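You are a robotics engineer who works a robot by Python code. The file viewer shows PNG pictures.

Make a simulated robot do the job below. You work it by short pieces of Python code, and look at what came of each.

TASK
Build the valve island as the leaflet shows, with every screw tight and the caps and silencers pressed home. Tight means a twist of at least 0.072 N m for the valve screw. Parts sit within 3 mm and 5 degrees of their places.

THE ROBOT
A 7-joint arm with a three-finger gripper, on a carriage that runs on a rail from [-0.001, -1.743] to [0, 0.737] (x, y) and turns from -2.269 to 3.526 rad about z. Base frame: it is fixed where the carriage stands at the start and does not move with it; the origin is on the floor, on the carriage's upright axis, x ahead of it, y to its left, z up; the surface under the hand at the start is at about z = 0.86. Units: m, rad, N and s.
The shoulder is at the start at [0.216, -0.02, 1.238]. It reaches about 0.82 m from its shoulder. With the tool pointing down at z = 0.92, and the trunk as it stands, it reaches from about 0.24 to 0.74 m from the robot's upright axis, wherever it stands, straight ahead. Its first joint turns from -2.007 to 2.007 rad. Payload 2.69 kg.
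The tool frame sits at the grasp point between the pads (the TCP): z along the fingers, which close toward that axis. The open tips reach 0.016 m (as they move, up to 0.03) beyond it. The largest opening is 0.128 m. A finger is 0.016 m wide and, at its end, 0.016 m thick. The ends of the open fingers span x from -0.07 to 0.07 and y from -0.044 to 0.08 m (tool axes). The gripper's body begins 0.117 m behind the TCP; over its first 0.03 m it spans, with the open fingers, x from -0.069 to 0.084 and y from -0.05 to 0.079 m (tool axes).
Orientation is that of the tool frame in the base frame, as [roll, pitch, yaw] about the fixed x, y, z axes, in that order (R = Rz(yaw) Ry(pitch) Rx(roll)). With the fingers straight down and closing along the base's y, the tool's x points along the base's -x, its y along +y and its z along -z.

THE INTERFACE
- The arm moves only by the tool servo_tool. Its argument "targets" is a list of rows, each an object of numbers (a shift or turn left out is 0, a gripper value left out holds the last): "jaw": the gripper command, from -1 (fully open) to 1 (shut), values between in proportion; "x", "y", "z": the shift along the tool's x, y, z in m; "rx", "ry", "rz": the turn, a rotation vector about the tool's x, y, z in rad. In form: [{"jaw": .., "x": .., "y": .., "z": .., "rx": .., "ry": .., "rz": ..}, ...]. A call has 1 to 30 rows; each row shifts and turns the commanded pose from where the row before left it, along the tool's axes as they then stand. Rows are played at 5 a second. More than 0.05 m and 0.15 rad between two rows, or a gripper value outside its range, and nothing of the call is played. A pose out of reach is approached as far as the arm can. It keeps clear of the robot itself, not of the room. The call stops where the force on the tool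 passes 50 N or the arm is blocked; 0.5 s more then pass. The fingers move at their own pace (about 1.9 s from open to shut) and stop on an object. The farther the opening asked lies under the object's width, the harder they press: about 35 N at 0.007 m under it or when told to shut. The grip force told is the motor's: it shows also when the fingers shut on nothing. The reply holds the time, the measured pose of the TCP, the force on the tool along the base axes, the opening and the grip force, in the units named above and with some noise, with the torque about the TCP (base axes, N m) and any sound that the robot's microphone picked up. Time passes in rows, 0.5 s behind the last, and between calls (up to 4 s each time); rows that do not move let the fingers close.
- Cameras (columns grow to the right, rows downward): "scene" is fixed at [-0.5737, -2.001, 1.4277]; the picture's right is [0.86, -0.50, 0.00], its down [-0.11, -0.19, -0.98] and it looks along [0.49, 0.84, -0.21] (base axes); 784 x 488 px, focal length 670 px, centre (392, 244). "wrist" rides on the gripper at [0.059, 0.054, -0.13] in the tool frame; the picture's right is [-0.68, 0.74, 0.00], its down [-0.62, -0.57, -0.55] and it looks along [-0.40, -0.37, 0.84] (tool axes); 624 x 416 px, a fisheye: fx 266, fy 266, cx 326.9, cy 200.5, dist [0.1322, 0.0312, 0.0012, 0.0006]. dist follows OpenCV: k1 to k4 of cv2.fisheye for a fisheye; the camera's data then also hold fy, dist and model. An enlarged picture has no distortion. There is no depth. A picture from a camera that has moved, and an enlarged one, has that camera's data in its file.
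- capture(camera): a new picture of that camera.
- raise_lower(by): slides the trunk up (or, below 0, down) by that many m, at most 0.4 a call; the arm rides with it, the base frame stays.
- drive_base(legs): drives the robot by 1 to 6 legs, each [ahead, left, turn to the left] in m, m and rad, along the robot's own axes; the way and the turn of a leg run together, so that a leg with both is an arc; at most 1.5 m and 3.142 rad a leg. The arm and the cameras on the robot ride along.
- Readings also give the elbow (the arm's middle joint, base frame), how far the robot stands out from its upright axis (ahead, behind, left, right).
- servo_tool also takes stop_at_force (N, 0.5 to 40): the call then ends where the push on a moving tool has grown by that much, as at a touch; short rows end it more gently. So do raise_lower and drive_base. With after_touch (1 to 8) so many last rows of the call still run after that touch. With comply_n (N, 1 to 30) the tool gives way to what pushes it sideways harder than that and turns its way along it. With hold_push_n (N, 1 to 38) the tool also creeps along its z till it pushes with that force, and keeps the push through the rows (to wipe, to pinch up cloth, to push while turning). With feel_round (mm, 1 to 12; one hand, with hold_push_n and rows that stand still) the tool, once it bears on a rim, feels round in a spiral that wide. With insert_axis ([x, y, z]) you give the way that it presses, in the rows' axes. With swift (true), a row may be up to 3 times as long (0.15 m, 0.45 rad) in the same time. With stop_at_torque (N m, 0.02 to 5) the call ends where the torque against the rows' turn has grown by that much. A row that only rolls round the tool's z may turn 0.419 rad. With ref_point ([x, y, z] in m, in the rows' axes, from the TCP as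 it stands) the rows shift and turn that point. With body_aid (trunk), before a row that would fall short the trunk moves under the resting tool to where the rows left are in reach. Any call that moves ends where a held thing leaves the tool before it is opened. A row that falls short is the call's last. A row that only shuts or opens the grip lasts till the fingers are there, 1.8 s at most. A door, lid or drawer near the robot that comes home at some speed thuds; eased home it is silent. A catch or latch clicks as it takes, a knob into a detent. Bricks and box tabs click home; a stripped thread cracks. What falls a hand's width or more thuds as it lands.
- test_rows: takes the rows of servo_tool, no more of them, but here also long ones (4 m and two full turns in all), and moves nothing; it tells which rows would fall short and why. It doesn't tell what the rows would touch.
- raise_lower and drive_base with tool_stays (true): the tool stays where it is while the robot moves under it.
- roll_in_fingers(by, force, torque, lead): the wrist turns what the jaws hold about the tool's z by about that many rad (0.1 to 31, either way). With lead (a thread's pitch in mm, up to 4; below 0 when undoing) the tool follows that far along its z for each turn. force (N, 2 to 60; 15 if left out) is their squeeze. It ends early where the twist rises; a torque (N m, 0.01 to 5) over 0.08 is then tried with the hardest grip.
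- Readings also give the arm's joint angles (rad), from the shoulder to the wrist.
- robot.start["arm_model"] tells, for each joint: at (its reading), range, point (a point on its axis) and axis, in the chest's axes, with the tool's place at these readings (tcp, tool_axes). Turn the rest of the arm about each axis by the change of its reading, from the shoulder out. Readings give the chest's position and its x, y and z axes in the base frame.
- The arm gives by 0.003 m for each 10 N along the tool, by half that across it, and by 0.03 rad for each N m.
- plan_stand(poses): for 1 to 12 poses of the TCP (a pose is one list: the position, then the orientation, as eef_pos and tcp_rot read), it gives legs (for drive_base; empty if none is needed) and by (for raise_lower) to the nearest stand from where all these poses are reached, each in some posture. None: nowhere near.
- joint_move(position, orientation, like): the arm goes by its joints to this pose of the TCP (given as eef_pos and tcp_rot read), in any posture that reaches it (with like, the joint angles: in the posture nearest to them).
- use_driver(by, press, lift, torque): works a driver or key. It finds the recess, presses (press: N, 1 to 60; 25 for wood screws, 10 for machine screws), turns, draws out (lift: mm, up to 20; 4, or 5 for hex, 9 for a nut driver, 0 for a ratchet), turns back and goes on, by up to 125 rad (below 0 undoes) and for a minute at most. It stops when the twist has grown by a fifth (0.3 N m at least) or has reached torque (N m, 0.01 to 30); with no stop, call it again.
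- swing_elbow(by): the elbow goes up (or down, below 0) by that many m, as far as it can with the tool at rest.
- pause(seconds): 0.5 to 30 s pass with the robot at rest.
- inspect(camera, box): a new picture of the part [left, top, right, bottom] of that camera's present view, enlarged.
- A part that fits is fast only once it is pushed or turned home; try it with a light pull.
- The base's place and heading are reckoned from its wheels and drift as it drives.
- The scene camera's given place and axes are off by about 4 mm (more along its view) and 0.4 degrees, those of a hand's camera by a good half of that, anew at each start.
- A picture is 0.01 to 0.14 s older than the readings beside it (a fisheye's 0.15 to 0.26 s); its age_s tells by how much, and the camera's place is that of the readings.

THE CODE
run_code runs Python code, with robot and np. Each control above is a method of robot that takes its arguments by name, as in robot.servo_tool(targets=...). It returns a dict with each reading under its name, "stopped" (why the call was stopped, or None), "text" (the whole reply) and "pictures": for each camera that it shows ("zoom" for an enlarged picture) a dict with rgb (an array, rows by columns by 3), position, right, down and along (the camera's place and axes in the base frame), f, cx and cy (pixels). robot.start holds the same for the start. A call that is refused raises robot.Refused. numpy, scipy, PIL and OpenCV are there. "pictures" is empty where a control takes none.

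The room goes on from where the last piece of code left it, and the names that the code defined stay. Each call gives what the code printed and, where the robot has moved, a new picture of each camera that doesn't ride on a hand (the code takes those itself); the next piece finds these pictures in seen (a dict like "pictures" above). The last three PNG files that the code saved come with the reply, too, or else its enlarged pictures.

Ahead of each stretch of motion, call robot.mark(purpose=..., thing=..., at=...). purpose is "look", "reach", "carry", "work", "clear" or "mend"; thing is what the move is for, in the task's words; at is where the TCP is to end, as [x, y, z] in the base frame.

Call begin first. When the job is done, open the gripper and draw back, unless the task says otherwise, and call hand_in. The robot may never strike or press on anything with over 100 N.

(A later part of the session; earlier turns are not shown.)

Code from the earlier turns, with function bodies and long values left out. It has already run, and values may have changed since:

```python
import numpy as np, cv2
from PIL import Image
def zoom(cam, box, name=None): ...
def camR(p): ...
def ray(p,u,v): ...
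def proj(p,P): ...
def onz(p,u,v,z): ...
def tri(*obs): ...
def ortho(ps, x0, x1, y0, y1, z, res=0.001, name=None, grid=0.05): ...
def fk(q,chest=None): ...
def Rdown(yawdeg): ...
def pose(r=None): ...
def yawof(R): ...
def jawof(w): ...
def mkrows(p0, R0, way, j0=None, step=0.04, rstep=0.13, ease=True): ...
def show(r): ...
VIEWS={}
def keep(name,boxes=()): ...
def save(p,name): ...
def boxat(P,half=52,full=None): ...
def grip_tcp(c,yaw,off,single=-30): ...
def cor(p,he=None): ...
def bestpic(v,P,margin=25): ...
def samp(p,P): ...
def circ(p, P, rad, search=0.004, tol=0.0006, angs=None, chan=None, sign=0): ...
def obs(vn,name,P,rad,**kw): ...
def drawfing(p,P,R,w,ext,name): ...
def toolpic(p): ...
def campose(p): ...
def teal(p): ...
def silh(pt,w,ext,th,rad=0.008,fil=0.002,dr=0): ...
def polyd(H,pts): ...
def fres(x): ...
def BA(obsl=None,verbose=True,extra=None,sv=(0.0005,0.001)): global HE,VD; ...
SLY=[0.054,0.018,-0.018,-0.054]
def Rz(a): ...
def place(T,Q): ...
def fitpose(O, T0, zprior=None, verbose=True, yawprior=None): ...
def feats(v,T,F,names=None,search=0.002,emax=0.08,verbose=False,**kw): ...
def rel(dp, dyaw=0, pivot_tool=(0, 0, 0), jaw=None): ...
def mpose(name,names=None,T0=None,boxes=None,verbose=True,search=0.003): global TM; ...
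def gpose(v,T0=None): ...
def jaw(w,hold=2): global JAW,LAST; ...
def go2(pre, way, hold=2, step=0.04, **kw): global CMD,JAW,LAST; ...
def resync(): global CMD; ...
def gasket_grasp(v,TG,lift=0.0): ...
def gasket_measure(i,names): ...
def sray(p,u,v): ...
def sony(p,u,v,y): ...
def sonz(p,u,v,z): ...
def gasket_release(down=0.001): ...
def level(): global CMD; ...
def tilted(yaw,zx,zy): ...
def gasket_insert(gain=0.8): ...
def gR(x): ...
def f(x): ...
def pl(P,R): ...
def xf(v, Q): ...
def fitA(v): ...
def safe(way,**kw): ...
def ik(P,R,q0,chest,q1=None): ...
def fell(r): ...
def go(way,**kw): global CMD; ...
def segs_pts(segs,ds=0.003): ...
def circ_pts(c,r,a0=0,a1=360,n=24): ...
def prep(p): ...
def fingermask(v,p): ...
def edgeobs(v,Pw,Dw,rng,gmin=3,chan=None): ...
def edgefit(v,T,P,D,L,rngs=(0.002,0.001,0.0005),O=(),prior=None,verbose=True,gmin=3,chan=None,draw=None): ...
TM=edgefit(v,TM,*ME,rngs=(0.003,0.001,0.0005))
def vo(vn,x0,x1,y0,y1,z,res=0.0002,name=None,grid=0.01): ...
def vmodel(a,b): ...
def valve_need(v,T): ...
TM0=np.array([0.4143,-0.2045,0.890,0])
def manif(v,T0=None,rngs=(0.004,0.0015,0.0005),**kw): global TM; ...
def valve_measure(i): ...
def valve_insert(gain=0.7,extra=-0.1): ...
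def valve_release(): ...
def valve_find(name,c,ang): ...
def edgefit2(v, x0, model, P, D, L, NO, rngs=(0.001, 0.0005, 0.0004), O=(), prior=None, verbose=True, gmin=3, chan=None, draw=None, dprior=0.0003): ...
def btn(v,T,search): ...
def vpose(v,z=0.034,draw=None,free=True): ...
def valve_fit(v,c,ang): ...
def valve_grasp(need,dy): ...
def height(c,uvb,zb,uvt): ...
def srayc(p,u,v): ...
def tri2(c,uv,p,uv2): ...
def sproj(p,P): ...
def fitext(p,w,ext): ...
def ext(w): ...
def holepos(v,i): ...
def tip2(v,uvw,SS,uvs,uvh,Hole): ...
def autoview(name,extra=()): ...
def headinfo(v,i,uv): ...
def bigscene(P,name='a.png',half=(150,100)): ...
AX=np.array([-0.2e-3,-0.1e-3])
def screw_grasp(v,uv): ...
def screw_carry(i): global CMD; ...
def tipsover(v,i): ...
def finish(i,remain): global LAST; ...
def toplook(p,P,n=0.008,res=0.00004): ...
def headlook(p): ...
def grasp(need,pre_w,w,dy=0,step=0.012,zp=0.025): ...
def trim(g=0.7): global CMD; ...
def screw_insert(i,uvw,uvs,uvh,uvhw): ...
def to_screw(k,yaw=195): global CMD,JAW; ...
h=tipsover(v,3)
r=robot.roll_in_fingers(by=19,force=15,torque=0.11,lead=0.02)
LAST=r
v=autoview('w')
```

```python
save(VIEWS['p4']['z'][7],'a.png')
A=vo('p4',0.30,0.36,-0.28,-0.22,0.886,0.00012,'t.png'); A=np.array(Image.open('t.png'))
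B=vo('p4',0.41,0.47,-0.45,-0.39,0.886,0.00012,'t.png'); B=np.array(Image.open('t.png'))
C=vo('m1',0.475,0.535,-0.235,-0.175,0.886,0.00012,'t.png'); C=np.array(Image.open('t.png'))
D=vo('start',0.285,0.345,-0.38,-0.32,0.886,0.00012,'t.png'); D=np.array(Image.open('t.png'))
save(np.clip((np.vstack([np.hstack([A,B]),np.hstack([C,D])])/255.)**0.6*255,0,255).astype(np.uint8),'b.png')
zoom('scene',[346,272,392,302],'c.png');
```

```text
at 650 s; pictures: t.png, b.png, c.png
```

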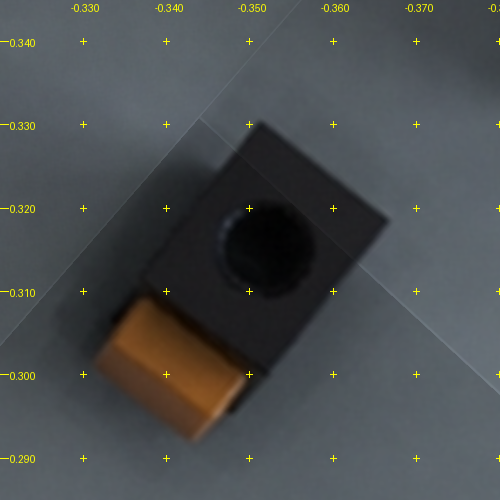

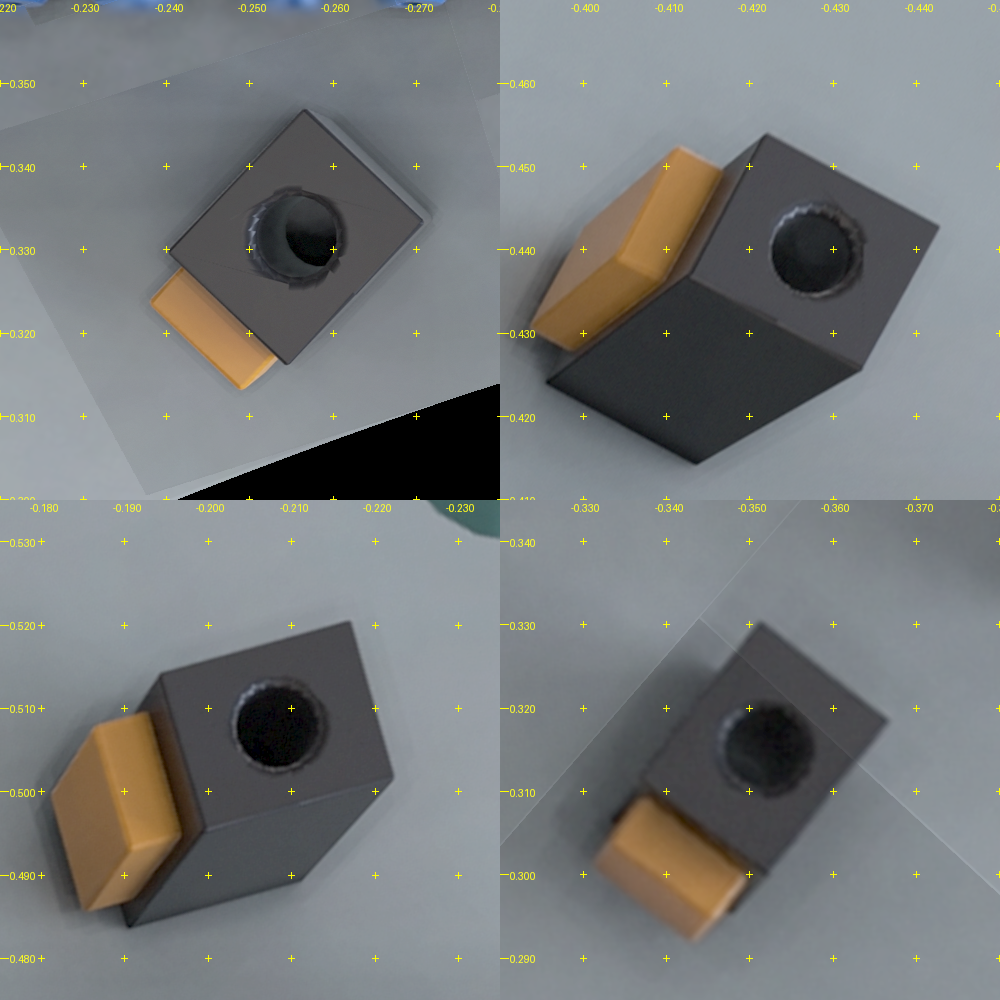

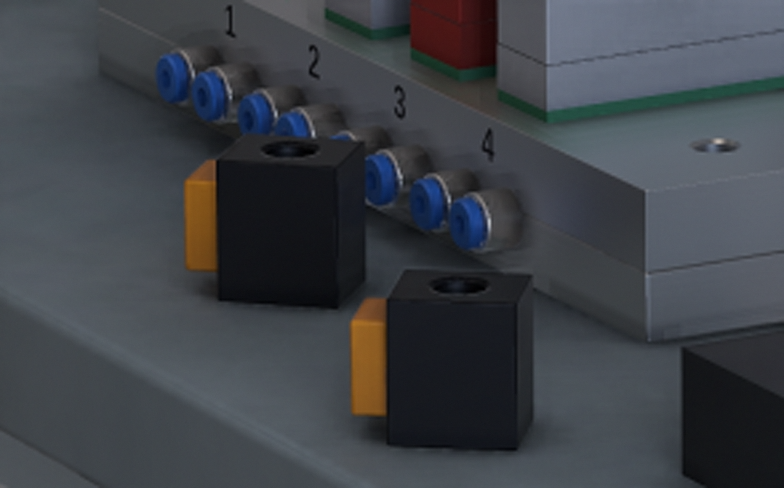

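```python
COILS={'A':(0.3315,-0.2540,136.4),'B':(0.4400,-0.4262,61.5),'C':(0.507,-0.2095,105.3),'D':(0.3148,-0.3515,141.6)}
a,b=0.01175,0.0098
CE=segs_pts([((-a,-b,0),(-a,b,0)),((-a,b,0),(a,b,0)),((-a,-b,0),(a,-b,0)),((a,-b,0),(a,b,0))],0.0008)
CNO=np.array([[(-1,0,0),(0,1,0),(0,-1,0),(1,0,0)][k] for k in CE[2]],float)
def bright(p,g=0.55): return np.clip((p['rgb']/255.)**g*255,0,255).astype(np.uint8)
CMD=(pose()[0],tilted(yawof(pose()[1]),*(pose()[1][:2,2]*0.5))); JAW=jawof(LAST['gripper_width']); p0=CMD[0]
robot.mark(purpose='clear',thing='valve screw',at=[p0[0]-0.003,p0[1],0.98])
r=safe([(p0+[-0.003,0,0.03],Rdown(yawof(CMD[1])),None)])
x,y,ang=COILS['A']
robot.mark(purpose='reach',thing='coil',at=[x,y,0.913])
r=safe([((0.36,y,0.975),Rdown(160),jawof(0.03)),((x,y,0.955),Rdown(ang+30),jawof(0.038)),((x,y,0.932),None,None)],hold=2,step=0.03)
CB=[[275,105,375,205]]
v=keep('cA',CB); save(bright(v['z'][0]),'a.png'); save(v['full'],'b.png'); vo('cA',x-0.03,x+0.03,y-0.03,y+0.03,0.888,0.0001,'c.png'); print(campose(v['full'])[0])
```

```text
t 650.7 p [ 0.3996 -0.2585  0.978 ] yaw 142.78 zax [-0.0016  0.0045] F [-0.1, -0.6, 0.3] T [-0.03, 0.03, -0.02] w 0.0156 g 0.1 q [-0.342, 0.881, 0.215, 2.498, -0.119, 0.503, -0.024] stop None
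t 652.6 p [ 0.3329 -0.254   0.9304] yaw 166.33 zax [-0.0035  0.0025] F [0.7, -0.2, -0.1] T [0.0, -0.02, -0.02] w 0.0374 g 0.0 q [-0.684, 1.484, 0.363, 2.566, -0.072, 0.251, -0.616] stop None
[ 0.334  -0.2546  0.9314]
at 653 s; pictures: scene, a.png, b.png, c.png
```

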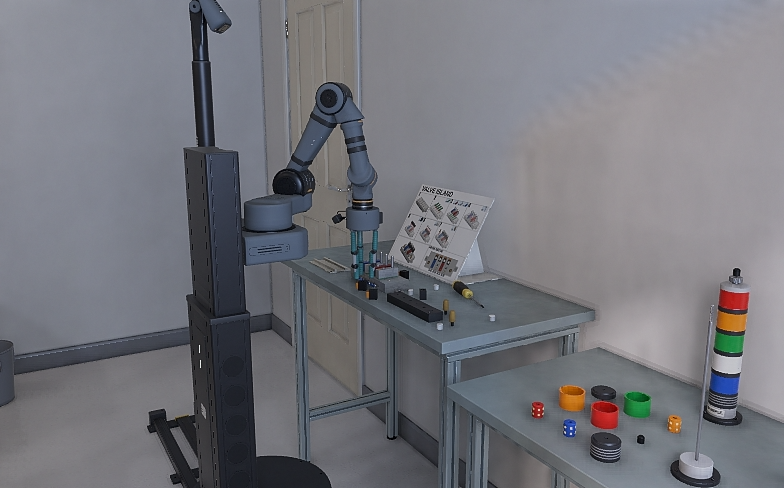

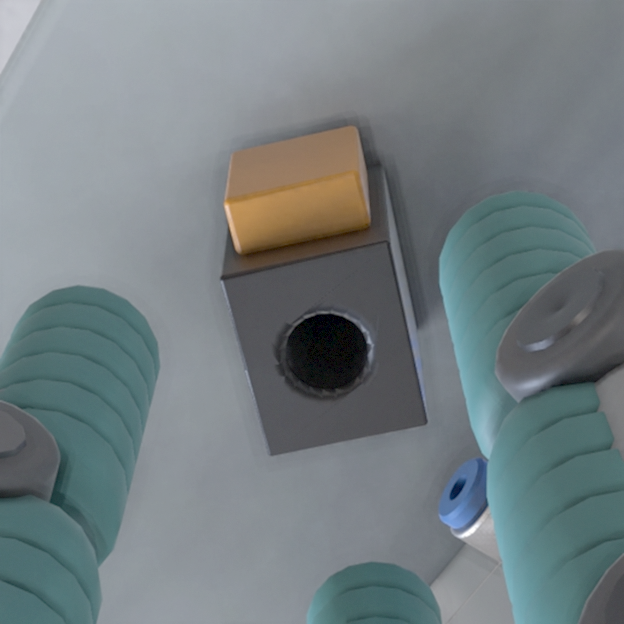

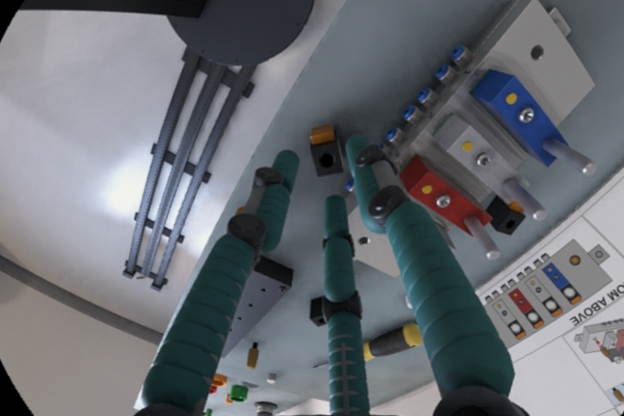

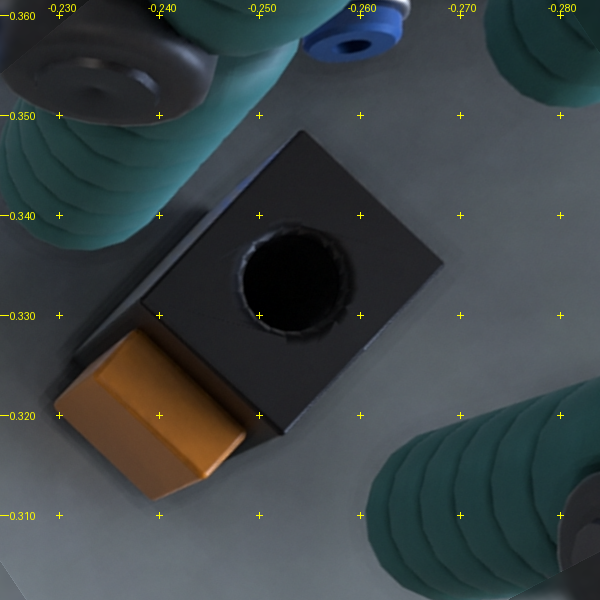

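```python
def brightview(v):
    return dict(v,z=[dict({k:x for k,x in p.items() if k not in('_s',)},rgb=bright(p),_m=fingermask(v,p)) for p in v['z']])
def coil_fit(v,T0,zs=0.0001,draw=True):
    w=brightview(v); T=np.array(T0,float)
    c=cor(v['z'][0]); im=cv2.GaussianBlur(v['z'][0]['rgb'].astype(np.float32).mean(2),(0,0),2); u=proj(c,T[:3])
    lo=im[int(u[1])-60:int(u[1])+60,int(u[0])-60:int(u[0])+60].min()
    n,lab,st,cen=cv2.connectedComponentsWithStats((im<lo+9).astype(np.uint8))
    k=min([k for k in range(1,n) if st[k,4]>1500],key=lambda k:np.linalg.norm(cen[k]-u)); C=onz(c,*cen[k],T[2]-0.0007); print('  hole',C,st[k])
    T[:2]=C[:2]
    T,x=edgefit2(w,T,lambda x:x[:4],*CE,CNO,rngs=(0.0012,0.0006,0.0004),prior=[0.001,0.001,zs,0.05],gmin=4,draw=(0,'a.png') if draw else None,dprior=0.0001)
    return T
def coil_need(v,T):
    Pc,Rc=campose(v['full']); tgt=place(T,(0.0013,0,-0.006)); need=tgt-(Pc+Rc@np.r_[AX,0.029]); dy=(np.degrees(T[3])+30-yawof(Rc)+180)%360-180; print('need',need,dy); return need,dy
T=coil_fit(v,np.r_[0.3333,-0.2533,0.8885,np.radians(136.9)]); need,dy=coil_need(v,T)
trim(0.5)
r=grasp(need,0.033,0.0205,dy)
v=keep('cAh',CB); Pc,Rc=campose(v['full'])
def coil_hand(v,z=0.023):
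    Pc,Rc=campose(v['full']); ang=np.radians(yawof(Rc)-30); T=coil_fit(v,np.r_[Pc+Rc@np.array([0,0,z]),ang],zs=0.0007); loc=Rc.T@(T[:3]-Pc)
    print('  in tool',loc,'rel yaw %.2f'%((np.degrees(T[3])+30-yawof(Rc)+180)%360-180)); return T,loc
T,loc=coil_hand(v); bigscene((0.333,-0.253,0.885),'b.png');
```

```text
hole [ 0.3334 -0.2533  0.8878] [ 288  315   78   76 4705]
  efit [ 0.3334 -0.253   0.8885] yaw 136.59 grow -0.06 {0: (24, -0.02), 1: (29, 0.01), 2: (29, -0.01), 3: (24, 0.04)} inl 0.97
need [-0.0016  0.0026 -0.0199] 0.1947510955411076
t 654.9 p [ 0.3315 -0.2518  0.9095] yaw 166.62 zax [-0.0038  0.0015] F [-0.4, -0.3, -0.5] T [0.02, 0.0, -0.01] w 0.0252 g 19.6 q [-0.689, 1.485, 0.384, 2.58, -0.061, 0.209, -0.607] stop None
  hole [ 0.3326 -0.2531  0.8874] [ 278  409   87   82 5614]
  efit [ 0.3326 -0.2529  0.8879] yaw 135.67 grow -0.06 {0: (7, 0.0), 1: (25, -0.02), 3: (24, 0.01)} inl 0.91
  in tool [-0.0005 -0.0007  0.0233] rel yaw -1.12
at 655 s; pictures: scene, a.png, b.png
```

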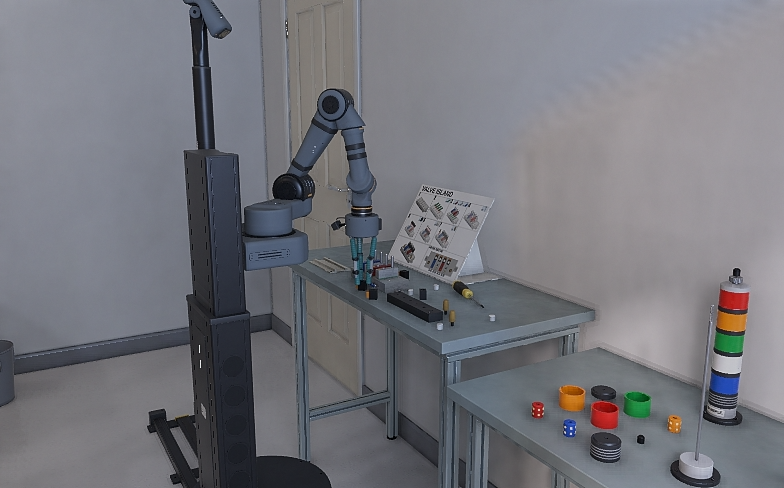

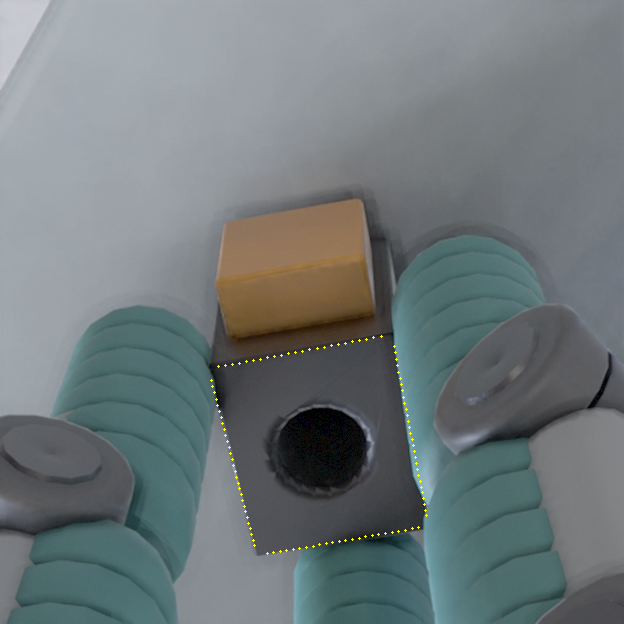

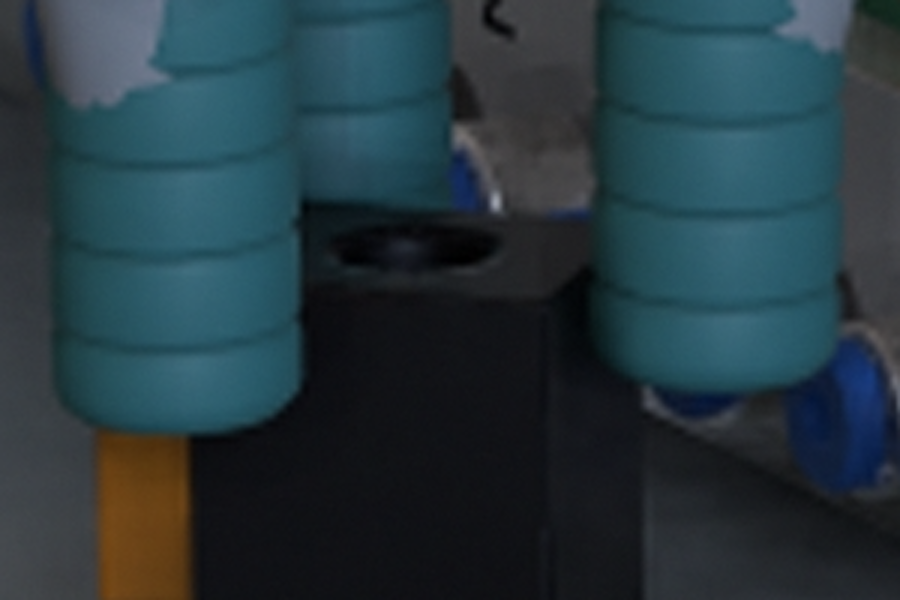

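```python
STEMX=0.0197
def coil_measure(i):
    v=keep('pc',CB+[boxat(place(TM0,(x,y,z)),h) for x,y,z,h in [(0,0.085,0,70),(0,-0.085,0,70),(0.03,0,0.03,70),(0.03,0.04,0.03,70),(0.03,-0.04,0.03,70)]])
    manif(v); T,loc=coil_hand(v); need=place(TM,(STEMX,SLY[i],0.056))-T[:3]; dy=np.degrees(TM[3]-T[3]); dy=(dy+180)%360-180; print('need',need,'dyaw',dy)
    return v,T,loc,need,dy
tg=np.array([0.4348,-0.2578]); CMD=(pose()[0],CMD[1]); p0=CMD[0]
robot.mark(purpose='carry',thing='coil',at=[*tg,0.97])
r=safe([(p0+[0.004,0,0.045],None,None),((0.36,-0.257,1.0),Rdown(130),None),((0.40,-0.258,1.02),Rdown(80),None),((*tg,1.02),Rdown(31),None),((*tg,1.011),None,None)],hold=2)
v,TG,loc,need,dy=coil_measure(3); save(v['full'],'b.png'); zoom('scene',[365,235,415,275],'c.png');
```

```text
t 660.0 p [ 0.4341 -0.2572  1.0143] yaw 31.28 zax [ 0.0053 -0.001 ] F [-0.4, -0.3, -0.2] T [0.01, 0.01, 0.01] w 0.0252 g 19.2 q [-0.721, 1.29, 0.269, 2.063, -0.246, 0.939, 1.775] stop None
  efit [ 0.4156 -0.2036  0.8905] yaw -0.21 {0: (27, -0.44), 1: (76, 0.01), 2: (28, 0.01), 3: (28, -0.01)} inl 0.74
  hole [ 0.4333 -0.257   0.9892] [ 279  408   92   88 5758]
  efit [ 0.434  -0.2569  0.9902] yaw -0.39 grow 0.11 {0: (7, 0.0), 1: (23, 0.01), 2: (1, 0.13), 3: (24, -0.01)} inl 0.87
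  in tool [-0.0001 -0.0003  0.0227] rel yaw -1.61
need [ 0.001  -0.0008 -0.0435] dyaw 0.17921698102261985
at 660 s; pictures: scene, a.png, b.png, c.png
```

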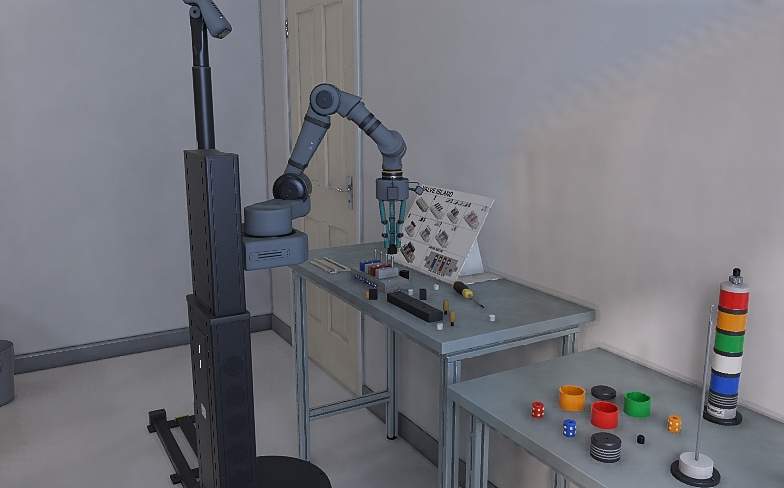

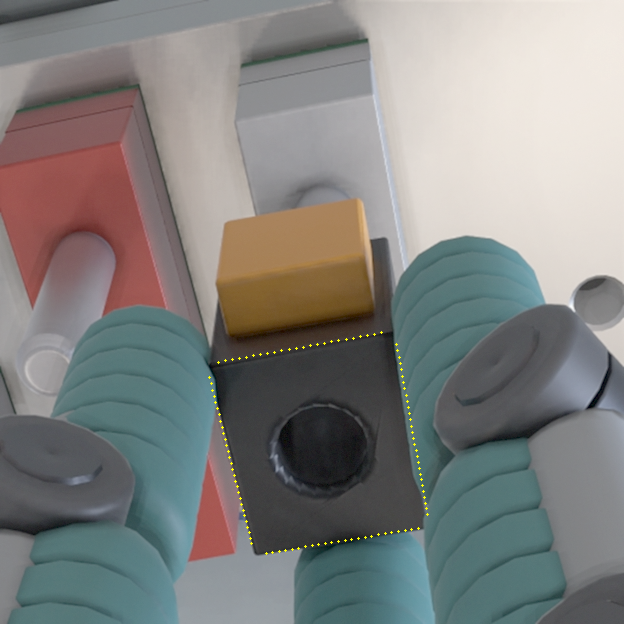

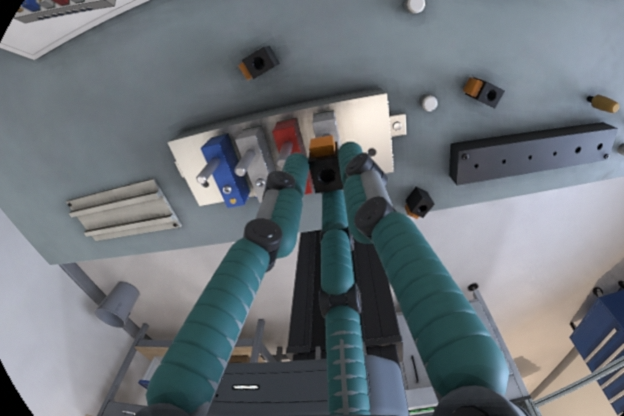

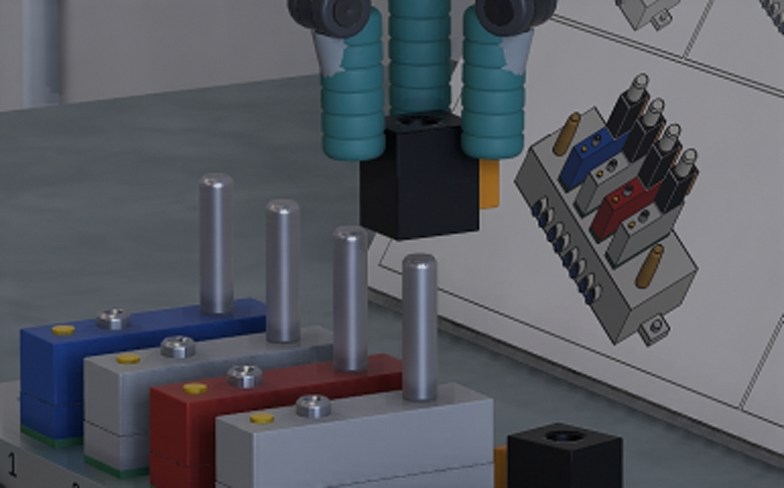

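```python
def coil_insert(gain=0.55,stop_short=None):
    t1=rel((need[0]*gain,need[1]*gain,need[2]+0.039),np.radians(dy),loc)
    r=go([t1,(t1[0]+[0,0,-0.007],None,None)],step=0.0018,ease=False,stop_at_force=4)
    if r['stopped']: return r
    if stop_short is None: return go([(CMD[0]+[0,0,-0.028],None,None)],step=0.0047,ease=False,stop_at_force=4,post=[{'z':0.0012}]*6)
    return go([(CMD[0]+[0,0,-0.032+stop_short],None,None)],step=0.0047,ease=False,stop_at_force=4,hold=1)
r=coil_insert()
v,TG,loc,need,dy=coil_measure(3); zoom('scene',[365,240,415,280],'c.png');
```

```text
t 661.8 p [ 0.4352 -0.2572  1.0013] yaw 31.28 zax [0.0042 0.0007] F [-0.5, 0.8, -0.9] T [-0.01, 0.0, 0.02] w 0.0252 g 19.8 q [-0.726, 1.299, 0.3, 2.079, -0.23, 0.887, 1.789] stop None
t 664.7 p [ 0.4344 -0.2586  0.9682] yaw 31.28 zax [0.0042 0.0007] F [-0.4, -0.2, 0.5] T [-0.02, 0.03, -0.02] w 0.0252 g 19.4 q [-0.745, 1.321, 0.38, 2.117, -0.188, 0.744, 1.824] stop stopped in row 12: the force on the tool changed by as much as was asked; the commanded pose now lies on the row's line, as far along as the tool got
  efit [ 0.4172 -0.2039  0.8905] yaw 0.06 {0: (31, -0.18), 1: (76, 0.02), 2: (28, -0.02), 3: (28, 0.01)} inl 0.71
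Traceback (most recent call last):
  File "code110", line 9, in <module>
    v,TG,loc,need,dy=coil_measure(3); zoom('scene',[365,240,415,280],'c.png');
                     ~~~~~~~~~~~~^^^
  File "code109", line 5, in coil_measure
    manif(v); T,loc=coil_hand(v); need=place(TM,(STEMX,SLY[i],0.056))-T[:3]; dy=np.degrees(TM[3]-T[3]); dy=(dy+180)%360-180; print('need',need,'dyaw',dy)
                    ~~~~~~~~~^^^
  File "code108", line 20, in coil_hand
    Pc,Rc=campose(v['full']); ang=np.radians(yawof(Rc)-30); T=coil_fit(v,np.r_[Pc+Rc@np.array([0,0,z]),ang],zs=0.0007); loc=Rc.T@(T[:3]-Pc)
                                                              ~~~~~~~~^^^^^^^^^^^^^^^^^^^^^^^^^^^^^^^^^^^^^^^^^^^^^^^^
  File "code108", line 9, in coil_fit
    k=min([k for k in range(1,n) if st[k,4]>1500],key=lambda k:np.linalg.norm(cen[k]-u)); C=onz(c,*cen[k],T[2]-0.0007); print('  hole',C,st[k])
ValueError: min() iterable argument is empty
at 665 s; pictures: scene, 729_zoom.png, 730_zoom.png, 731_zoom.png
```

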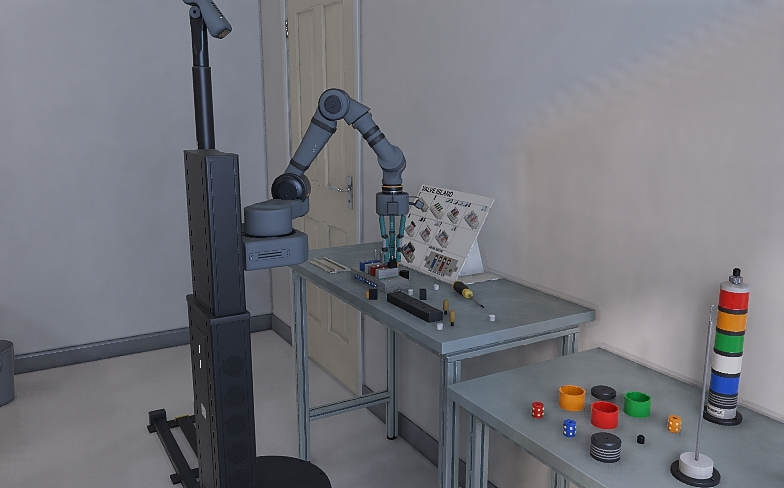

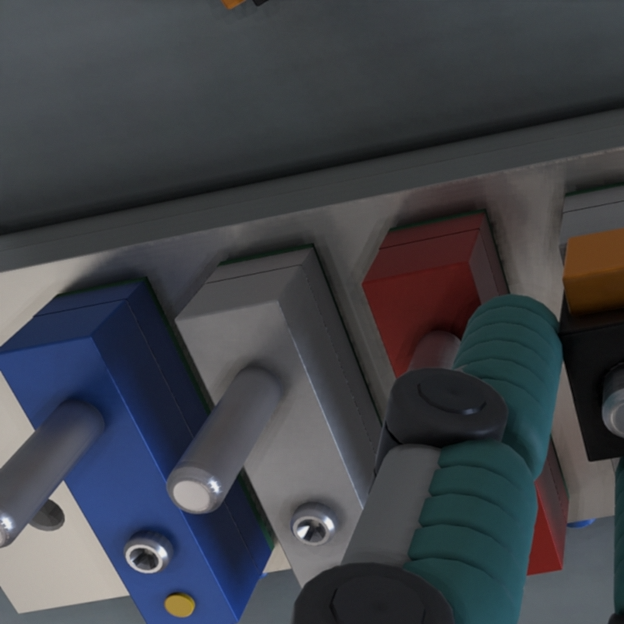

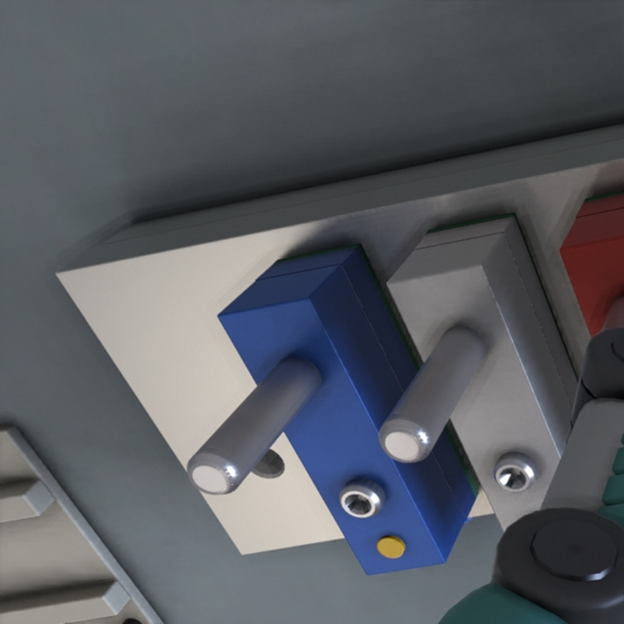

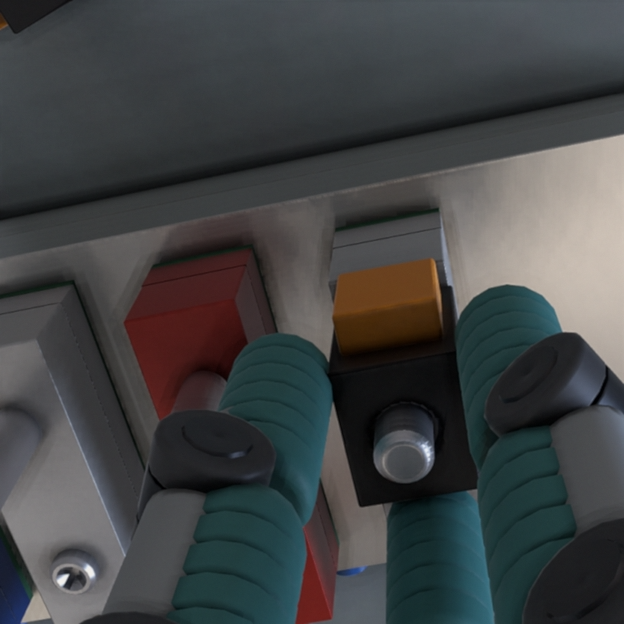

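```python
def coil_release(w=0.031,up=0.03):
    p0=CMD[0].copy(); robot.mark(purpose='clear',thing='coil',at=[p0[0],p0[1],p0[2]+up])
    return go([(p0+[0,0,up],None,None)],pre=[{'jaw':jawof(w)},{},{'z':-0.001}])
def to_coil(n,via):
    global CMD
    x,y,ang=COILS[n]; CMD=(pose()[0],CMD[1]); trim(0.5)
    robot.mark(purpose='reach',thing='coil',at=[x,y,0.912])
    r=safe(via+[((x,y,0.975),Rdown(ang+30),jawof(0.038)),((x,y,0.932),None,None)],hold=2)
    v=keep('c'+n,CB); zo=campose(v['full'])[0][2]-pose()[0][2]
    T=coil_fit(v,np.r_[x,y,0.888+zo*0.7,np.radians(ang)]); return v,T
r=coil_release()
bigscene((0.434,-0.258,0.94),'b.png')
v,T=to_coil('C',[((0.49,-0.225,0.998),Rdown(100),None)]); need,dy=coil_need(v,T); save(v['full'],'c.png')
```

```text
t 666.2 p [ 0.4335 -0.2587  0.9999] yaw 31.28 zax [0.002  0.0005] F [-0.2, 0.9, -0.1] T [0.04, 0.05, 0.03] w 0.0311 g 0.1 q [-0.717, 1.293, 0.3, 2.086, -0.227, 0.878, 1.787] stop None
t 670.3 p [ 0.508  -0.2094  0.9307] yaw 135.22 zax [0.0025 0.0054] F [0.3, 0.6, -0.2] T [0.0, 0.0, 0.0] w 0.0383 g 0.1 q [-0.593, 0.901, 0.543, 2.033, -0.159, 0.653, 0.298] stop None
  hole [ 0.5079 -0.2095  0.8869] [ 263  326   86   77 5117]
  efit [ 0.5079 -0.209   0.8876] yaw 105.53 grow 0.13 {0: (24, -0.04), 1: (29, 0.03), 2: (29, -0.02), 3: (24, 0.13)} inl 0.81
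need [-0.0023  0.0018 -0.0196] 0.26963112813223233
at 670 s; pictures: scene, b.png, a.png, c.png
```

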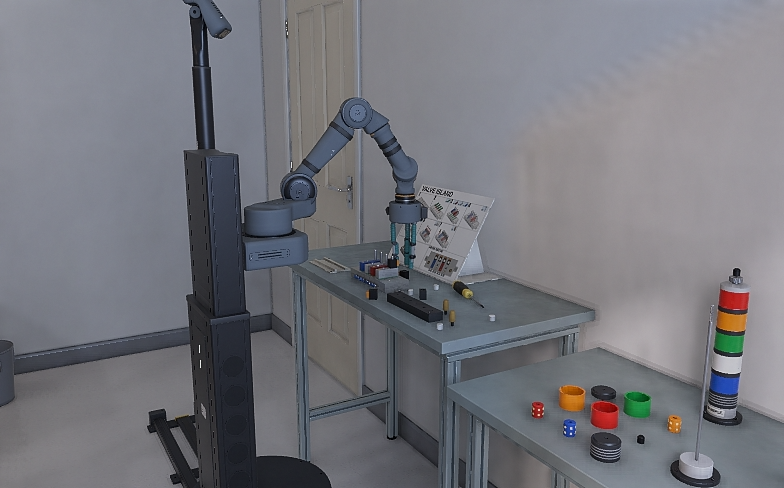

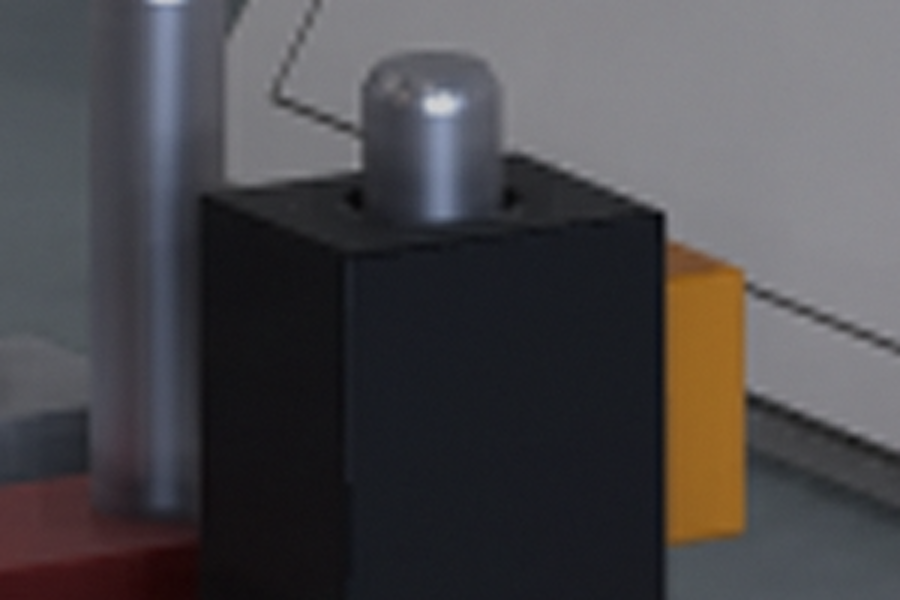

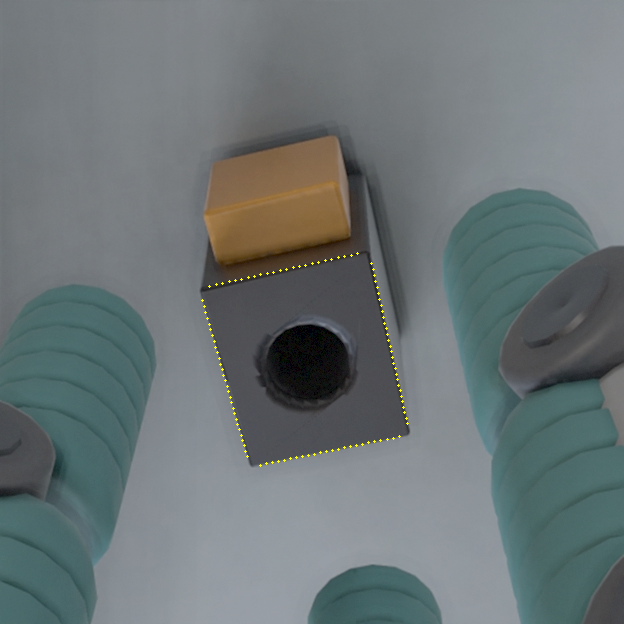

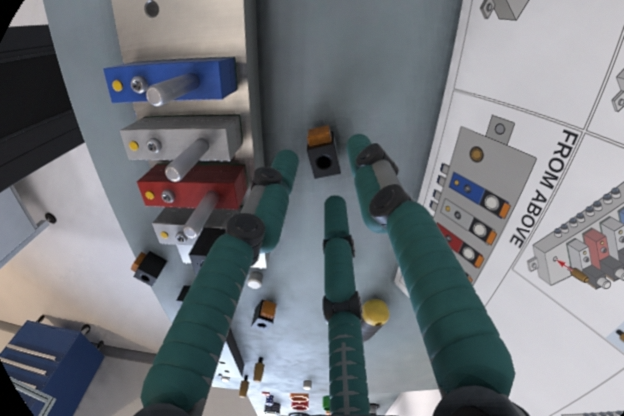

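```python
def coil_pick(need,dy,deep=0.0):
    trim(0.5); r=grasp(need+[0,0,-deep],0.033,0.0205,dy); assert 0.0235<r['gripper_width']<0.027
    v=keep('ch',CB); T,loc=coil_hand(v); return (np.degrees(T[3])+30-yawof(campose(v['full'])[1])+180)%360-180,loc
ry,loc=coil_pick(need,dy)
tg=np.array([0.4348,-0.186]); CMD=(pose()[0],CMD[1]); p0=CMD[0]
robot.mark(purpose='carry',thing='coil',at=[*tg,0.97])
r=safe([(p0+[0,0,0.04],None,None),((0.495,-0.203,1.005),Rdown(95),None),((0.47,-0.195,1.019),Rdown(60),None),((*tg,1.018),Rdown(30.3-ry),None),((*tg,1.009),None,None)],hold=2)
v,TG,loc,need,dy=coil_measure(1); zoom('scene',[360,235,410,275],'c.png');
```

```text
t 672.5 p [ 0.5057 -0.2079  0.9116] yaw 135.56 zax [-0.0018 -0.0004] F [-0.1, -0.2, -0.6] T [-0.01, 0.02, 0.01] w 0.0257 g 20.0 q [-0.607, 0.913, 0.593, 2.049, -0.147, 0.579, 0.321] stop None
  hole [ 0.5068 -0.2083  0.8879] [ 288  404   88   80 5573]
  efit [ 0.5066 -0.2083  0.8882] yaw 108.41 grow -0.09 {0: (6, -0.0), 1: (27, 0.01), 3: (24, 0.01)} inl 0.91
  in tool [-0.0006  0.0002  0.0233] rel yaw 2.86
t 676.7 p [ 0.4345 -0.1848  1.0091] yaw 27.44 zax [-0.0056 -0.    ] F [1.0, -0.2, -1.1] T [-0.01, -0.02, 0.01] w 0.0257 g 20.0 q [-0.836, 1.204, 0.26, 2.143, -0.227, 0.864, 2.068] stop None
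  efit [ 0.4157 -0.2055  0.8901] yaw 0.08 {0: (27, -0.34), 1: (76, 0.03), 2: (28, 0.01), 3: (28, -0.01)} inl 0.79
  hole [ 0.4348 -0.1874  0.9851] [ 287  403   91   84 5692]
  efit [ 0.435  -0.187   0.9856] yaw 0.43 grow -0.05 {0: (6, 0.01), 1: (25, 0.01), 2: (1, 0.1), 3: (24, -0.04)} inl 0.86
  in tool [-0.0005  0.0003  0.0232] rel yaw 2.89
need [ 0.0004 -0.0005 -0.0393] dyaw -0.34920915563770905
at 677 s; pictures: scene, a.png, c.png
```

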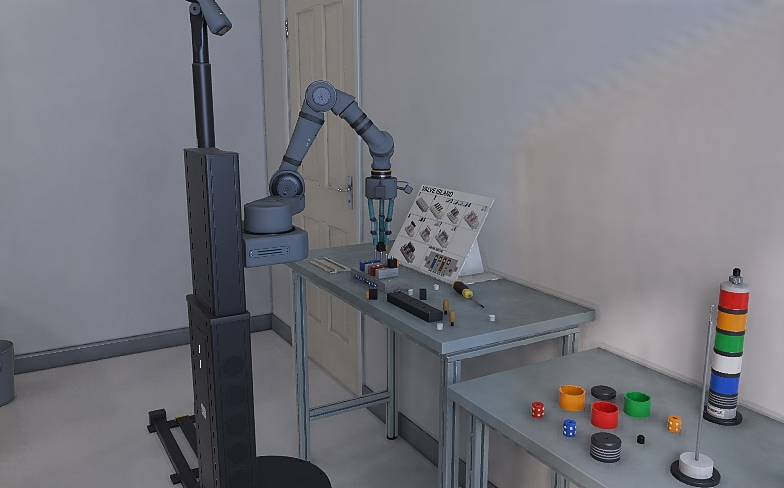

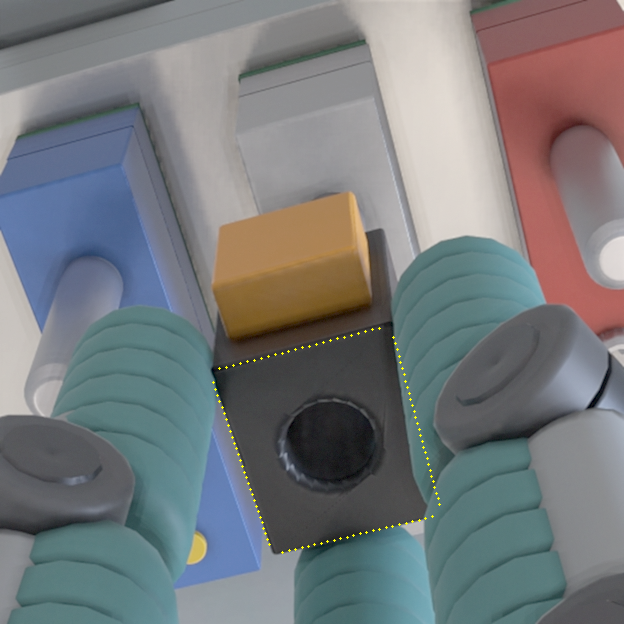

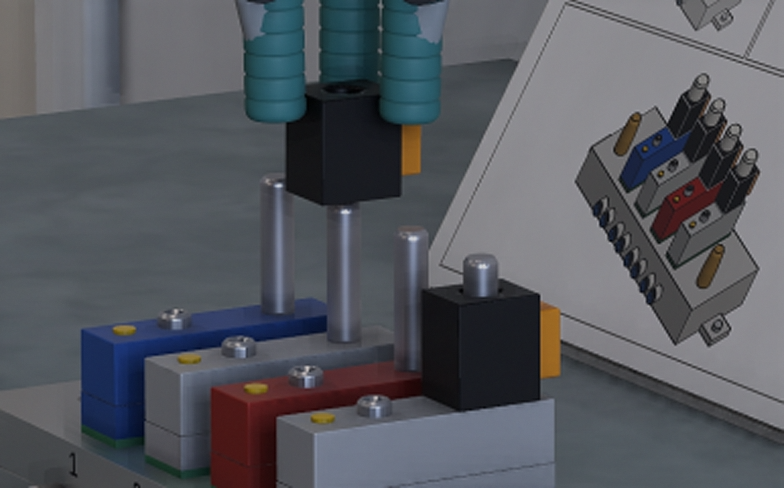

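```python
def coil_yaws(name='cy',slots=(0,1,2,3),z=0.056):
    v=keep(name,[boxat(place(TM0,(STEMX,SLY[i],z)),45) for i in slots]+[boxat(place(TM0,(x,y,0)),75) for x,y in [(0,0.085),(0,-0.085)]]); manif(v); w=brightview(v)
    for k,i in enumerate(slots):
        T,x=edgefit2(w,np.r_[place(TM,(STEMX,SLY[i],z)),TM[3]],lambda x:x[:4],*CE,CNO,rngs=(0.0012,0.0006,0.0004),prior=[0.001,0.001,0.0003,0.1],gmin=4,dprior=0.0001,verbose=False)
        print('coil',i+1,(T[:3]-place(TM,(0.02,SLY[i],z)))*1e3,'yaw %.1f'%np.degrees(T[3]-TM[3]))
    return v
r=coil_insert(); assert r['stopped'] and pose()[0][2]<0.972
r=coil_release()
v=coil_yaws(slots=(1,3))
v,T=to_coil('B',[((0.44,-0.31,1.0),Rdown(65),None)]); need,dy=coil_need(v,T); save(v['full'],'c.png')
```

```text
t 678.0 p [ 0.4344 -0.1861  1.0027] yaw 27.22 zax [-0.0006 -0.001 ] F [-0.6, -0.1, -1.3] T [-0.02, -0.01, 0.03] w 0.0257 g 19.4 q [-0.843, 1.215, 0.274, 2.159, -0.216, 0.824, 2.08] stop None
t 680.9 p [ 0.4351 -0.1863  0.9687] yaw 27.22 zax [-0.0002 -0.0019] F [0.2, -0.6, 0.7] T [0.02, 0.0, 0.01] w 0.0257 g 19.7 q [-0.862, 1.236, 0.365, 2.194, -0.175, 0.675, 2.121] stop stopped in row 12: the force on the tool changed by as much as was asked; the commanded pose now lies on the row's line, as far along as the tool got
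t 682.4 p [ 0.4347 -0.1862  0.9993] yaw 27.22 zax [ 0.0016 -0.001 ] F [0.0, -0.3, -0.2] T [-0.01, 0.03, 0.0] w 0.0313 g 0.0 q [-0.84, 1.21, 0.278, 2.166, -0.211, 0.808, 2.086] stop None
  efit [ 0.4152 -0.2021  0.8906] yaw -0.04 {0: (38, -0.21), 1: (68, 0.02), 2: (27, 0.03), 3: (28, -0.0)} inl 0.75
coil 2 [-0.4185 -0.5052  0.1661] yaw -0.3
coil 4 [-1.0153 -0.4834 -0.1274] yaw -0.8
t 685.4 p [ 0.4399 -0.4247  0.9332] yaw 91.39 zax [-0.0016 -0.001 ] F [0.2, 0.0, -0.1] T [0.0, -0.01, 0.0] w 0.0386 g 0.1 q [-0.223, 1.079, 0.611, 1.97, -0.171, 0.649, 0.529] stop None
  hole [ 0.4387 -0.4278  0.8877] [ 278  325   90   74 1925]
  efit [ 0.4397 -0.4266  0.8884] yaw 61.37 grow 0.15 {0: (5, -0.0), 1: (28, 0.0), 2: (28, -0.01)} inl 1.00
need [-0.0003  0.0003 -0.0224] 0.0685269131212749
at 685 s; pictures: scene, a.png, c.png
```

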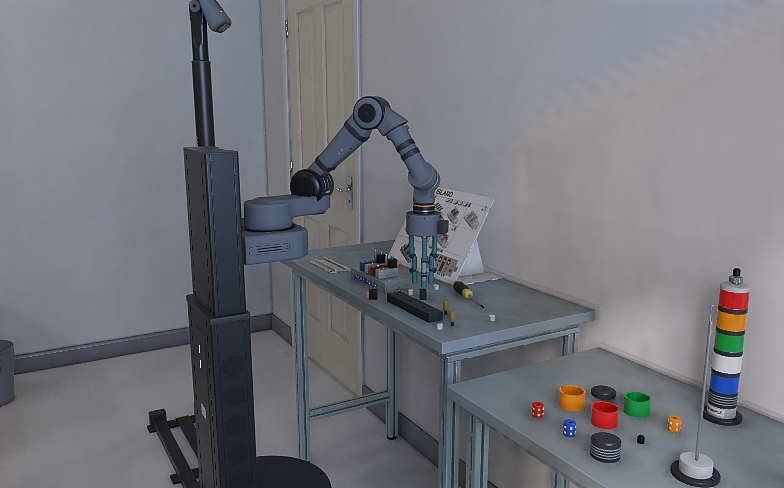

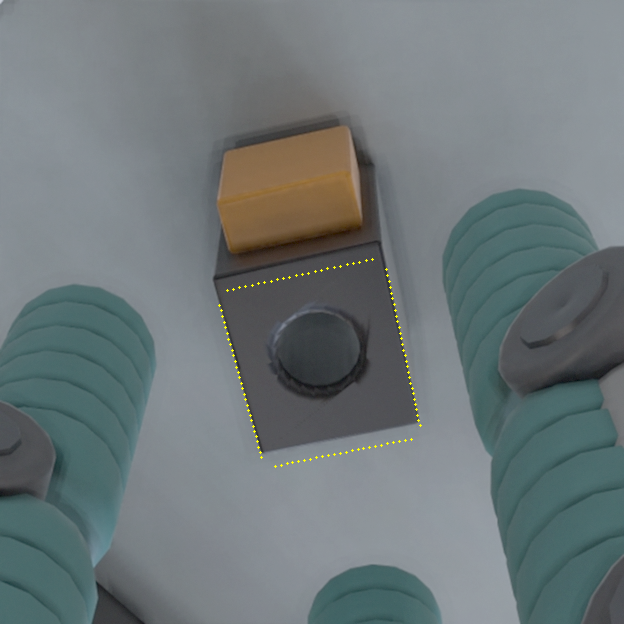

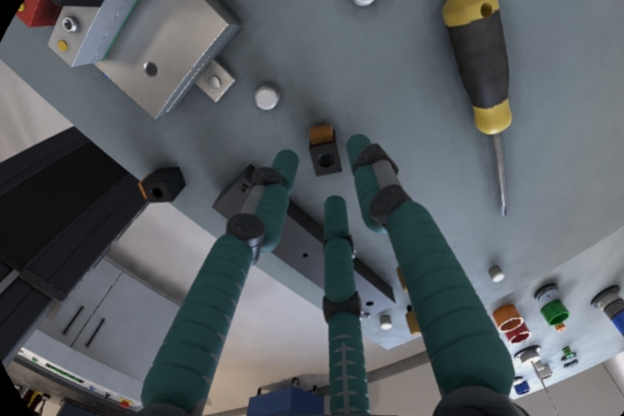

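```python
def coil_fit(v,T0,zs=0.0001,draw=True,uv=None):
    w=brightview(v); T=np.array(T0,float); c=cor(v['z'][0])
    if uv is not None: T[:2]=onz(c,*uv,T[2])[:2]
    else:
        best=None; P,D,L=CE; g=np.arange(-0.003,0.00301,0.0003); cw=cor(w['z'][0]); Rm=Rz(T[3])
        G=np.stack(np.meshgrid(g,g,[0]),-1).reshape(-1,3)
        X=place(T,P)[None]+G[:,None]; N=CNO@Rm.T*0.0004
        s=np.minimum(np.linalg.norm(samp(cw,X+N)-samp(cw,X-N),axis=-1),30).mean(1); T[:3]+=G[np.argmax(s)]
    T,x=edgefit2(w,T,lambda x:x[:4],*CE,CNO,rngs=(0.0012,0.0006,0.0004),prior=[0.001,0.001,zs,0.05],gmin=4,draw=(0,'a.png') if draw else None,dprior=0.0001)
    return T
T=coil_fit(v,T,uv=(319,351)); need,dy=coil_need(v,T)
ry,loc=coil_pick(need,dy,deep=-0.001)
tg=np.array([0.4348,-0.150]); CMD=(pose()[0],CMD[1]); p0=CMD[0]
robot.mark(purpose='carry',thing='coil',at=[*tg,0.976])
r=safe([(p0+[0,0,0.04],None,None),((0.45,-0.35,1.015),Rdown(75),None),((0.445,-0.28,1.022),Rdown(55),None),((tg[0],tg[1]-0.01,1.02),Rdown(30.3-ry),None),((*tg,1.017),None,None),((*tg,1.011),None,None)],hold=2)
v,TG,loc,need,dy=coil_measure(0); zoom('scene',[355,232,405,272],'c.png');
```

```text
efit [ 0.4407 -0.4247  0.8884] yaw 61.33 grow 0.15 {0: (24, 0.01), 1: (29, 0.01), 2: (29, 0.0), 3: (24, 0.14)} inl 0.83
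need [ 0.0007  0.0022 -0.0224] 0.027983639151159423
t 687.6 p [ 0.4403 -0.4234  0.9097] yaw 91.39 zax [-0.0016 -0.001 ] F [0.6, -0.1, 0.8] T [0.04, -0.01, -0.01] w 0.025 g 19.3 q [-0.26, 1.119, 0.679, 1.955, -0.157, 0.59, 0.545] stop None
  efit [ 0.4411 -0.4231  0.8876] yaw 60.71 grow -0.02 {0: (7, -0.01), 1: (25, 0.01), 2: (1, 0.01), 3: (24, -0.01)} inl 0.95
  in tool [-0.0006 -0.0006  0.0231] rel yaw -0.61
t 690.7 p [ 0.4359 -0.1509  1.0119] yaw 30.77 zax [0.0014 0.0015] F [-0.7, 0.0, 0.0] T [0.0, 0.01, 0.02] w 0.025 g 19.0 q [-0.866, 1.126, 0.264, 2.196, -0.206, 0.794, 2.138] stop None
  efit [ 0.4158 -0.2041  0.8906] yaw -0.67 {0: (31, -0.29), 1: (76, 0.02), 2: (21, 0.03), 3: (28, -0.03)} inl 0.75
  efit [ 0.4362 -0.1497  0.9895] yaw 0.22 grow -0.05 {0: (7, -0.0), 1: (24, 0.0), 2: (3, 0.04), 3: (24, -0.04)} inl 0.88
  in tool [-0.0005 -0.0006  0.0231] rel yaw -0.45
need [-0.0001 -0.0006 -0.0426] dyaw -0.8974798939759125
at 691 s; pictures: scene, a.png, c.png
```

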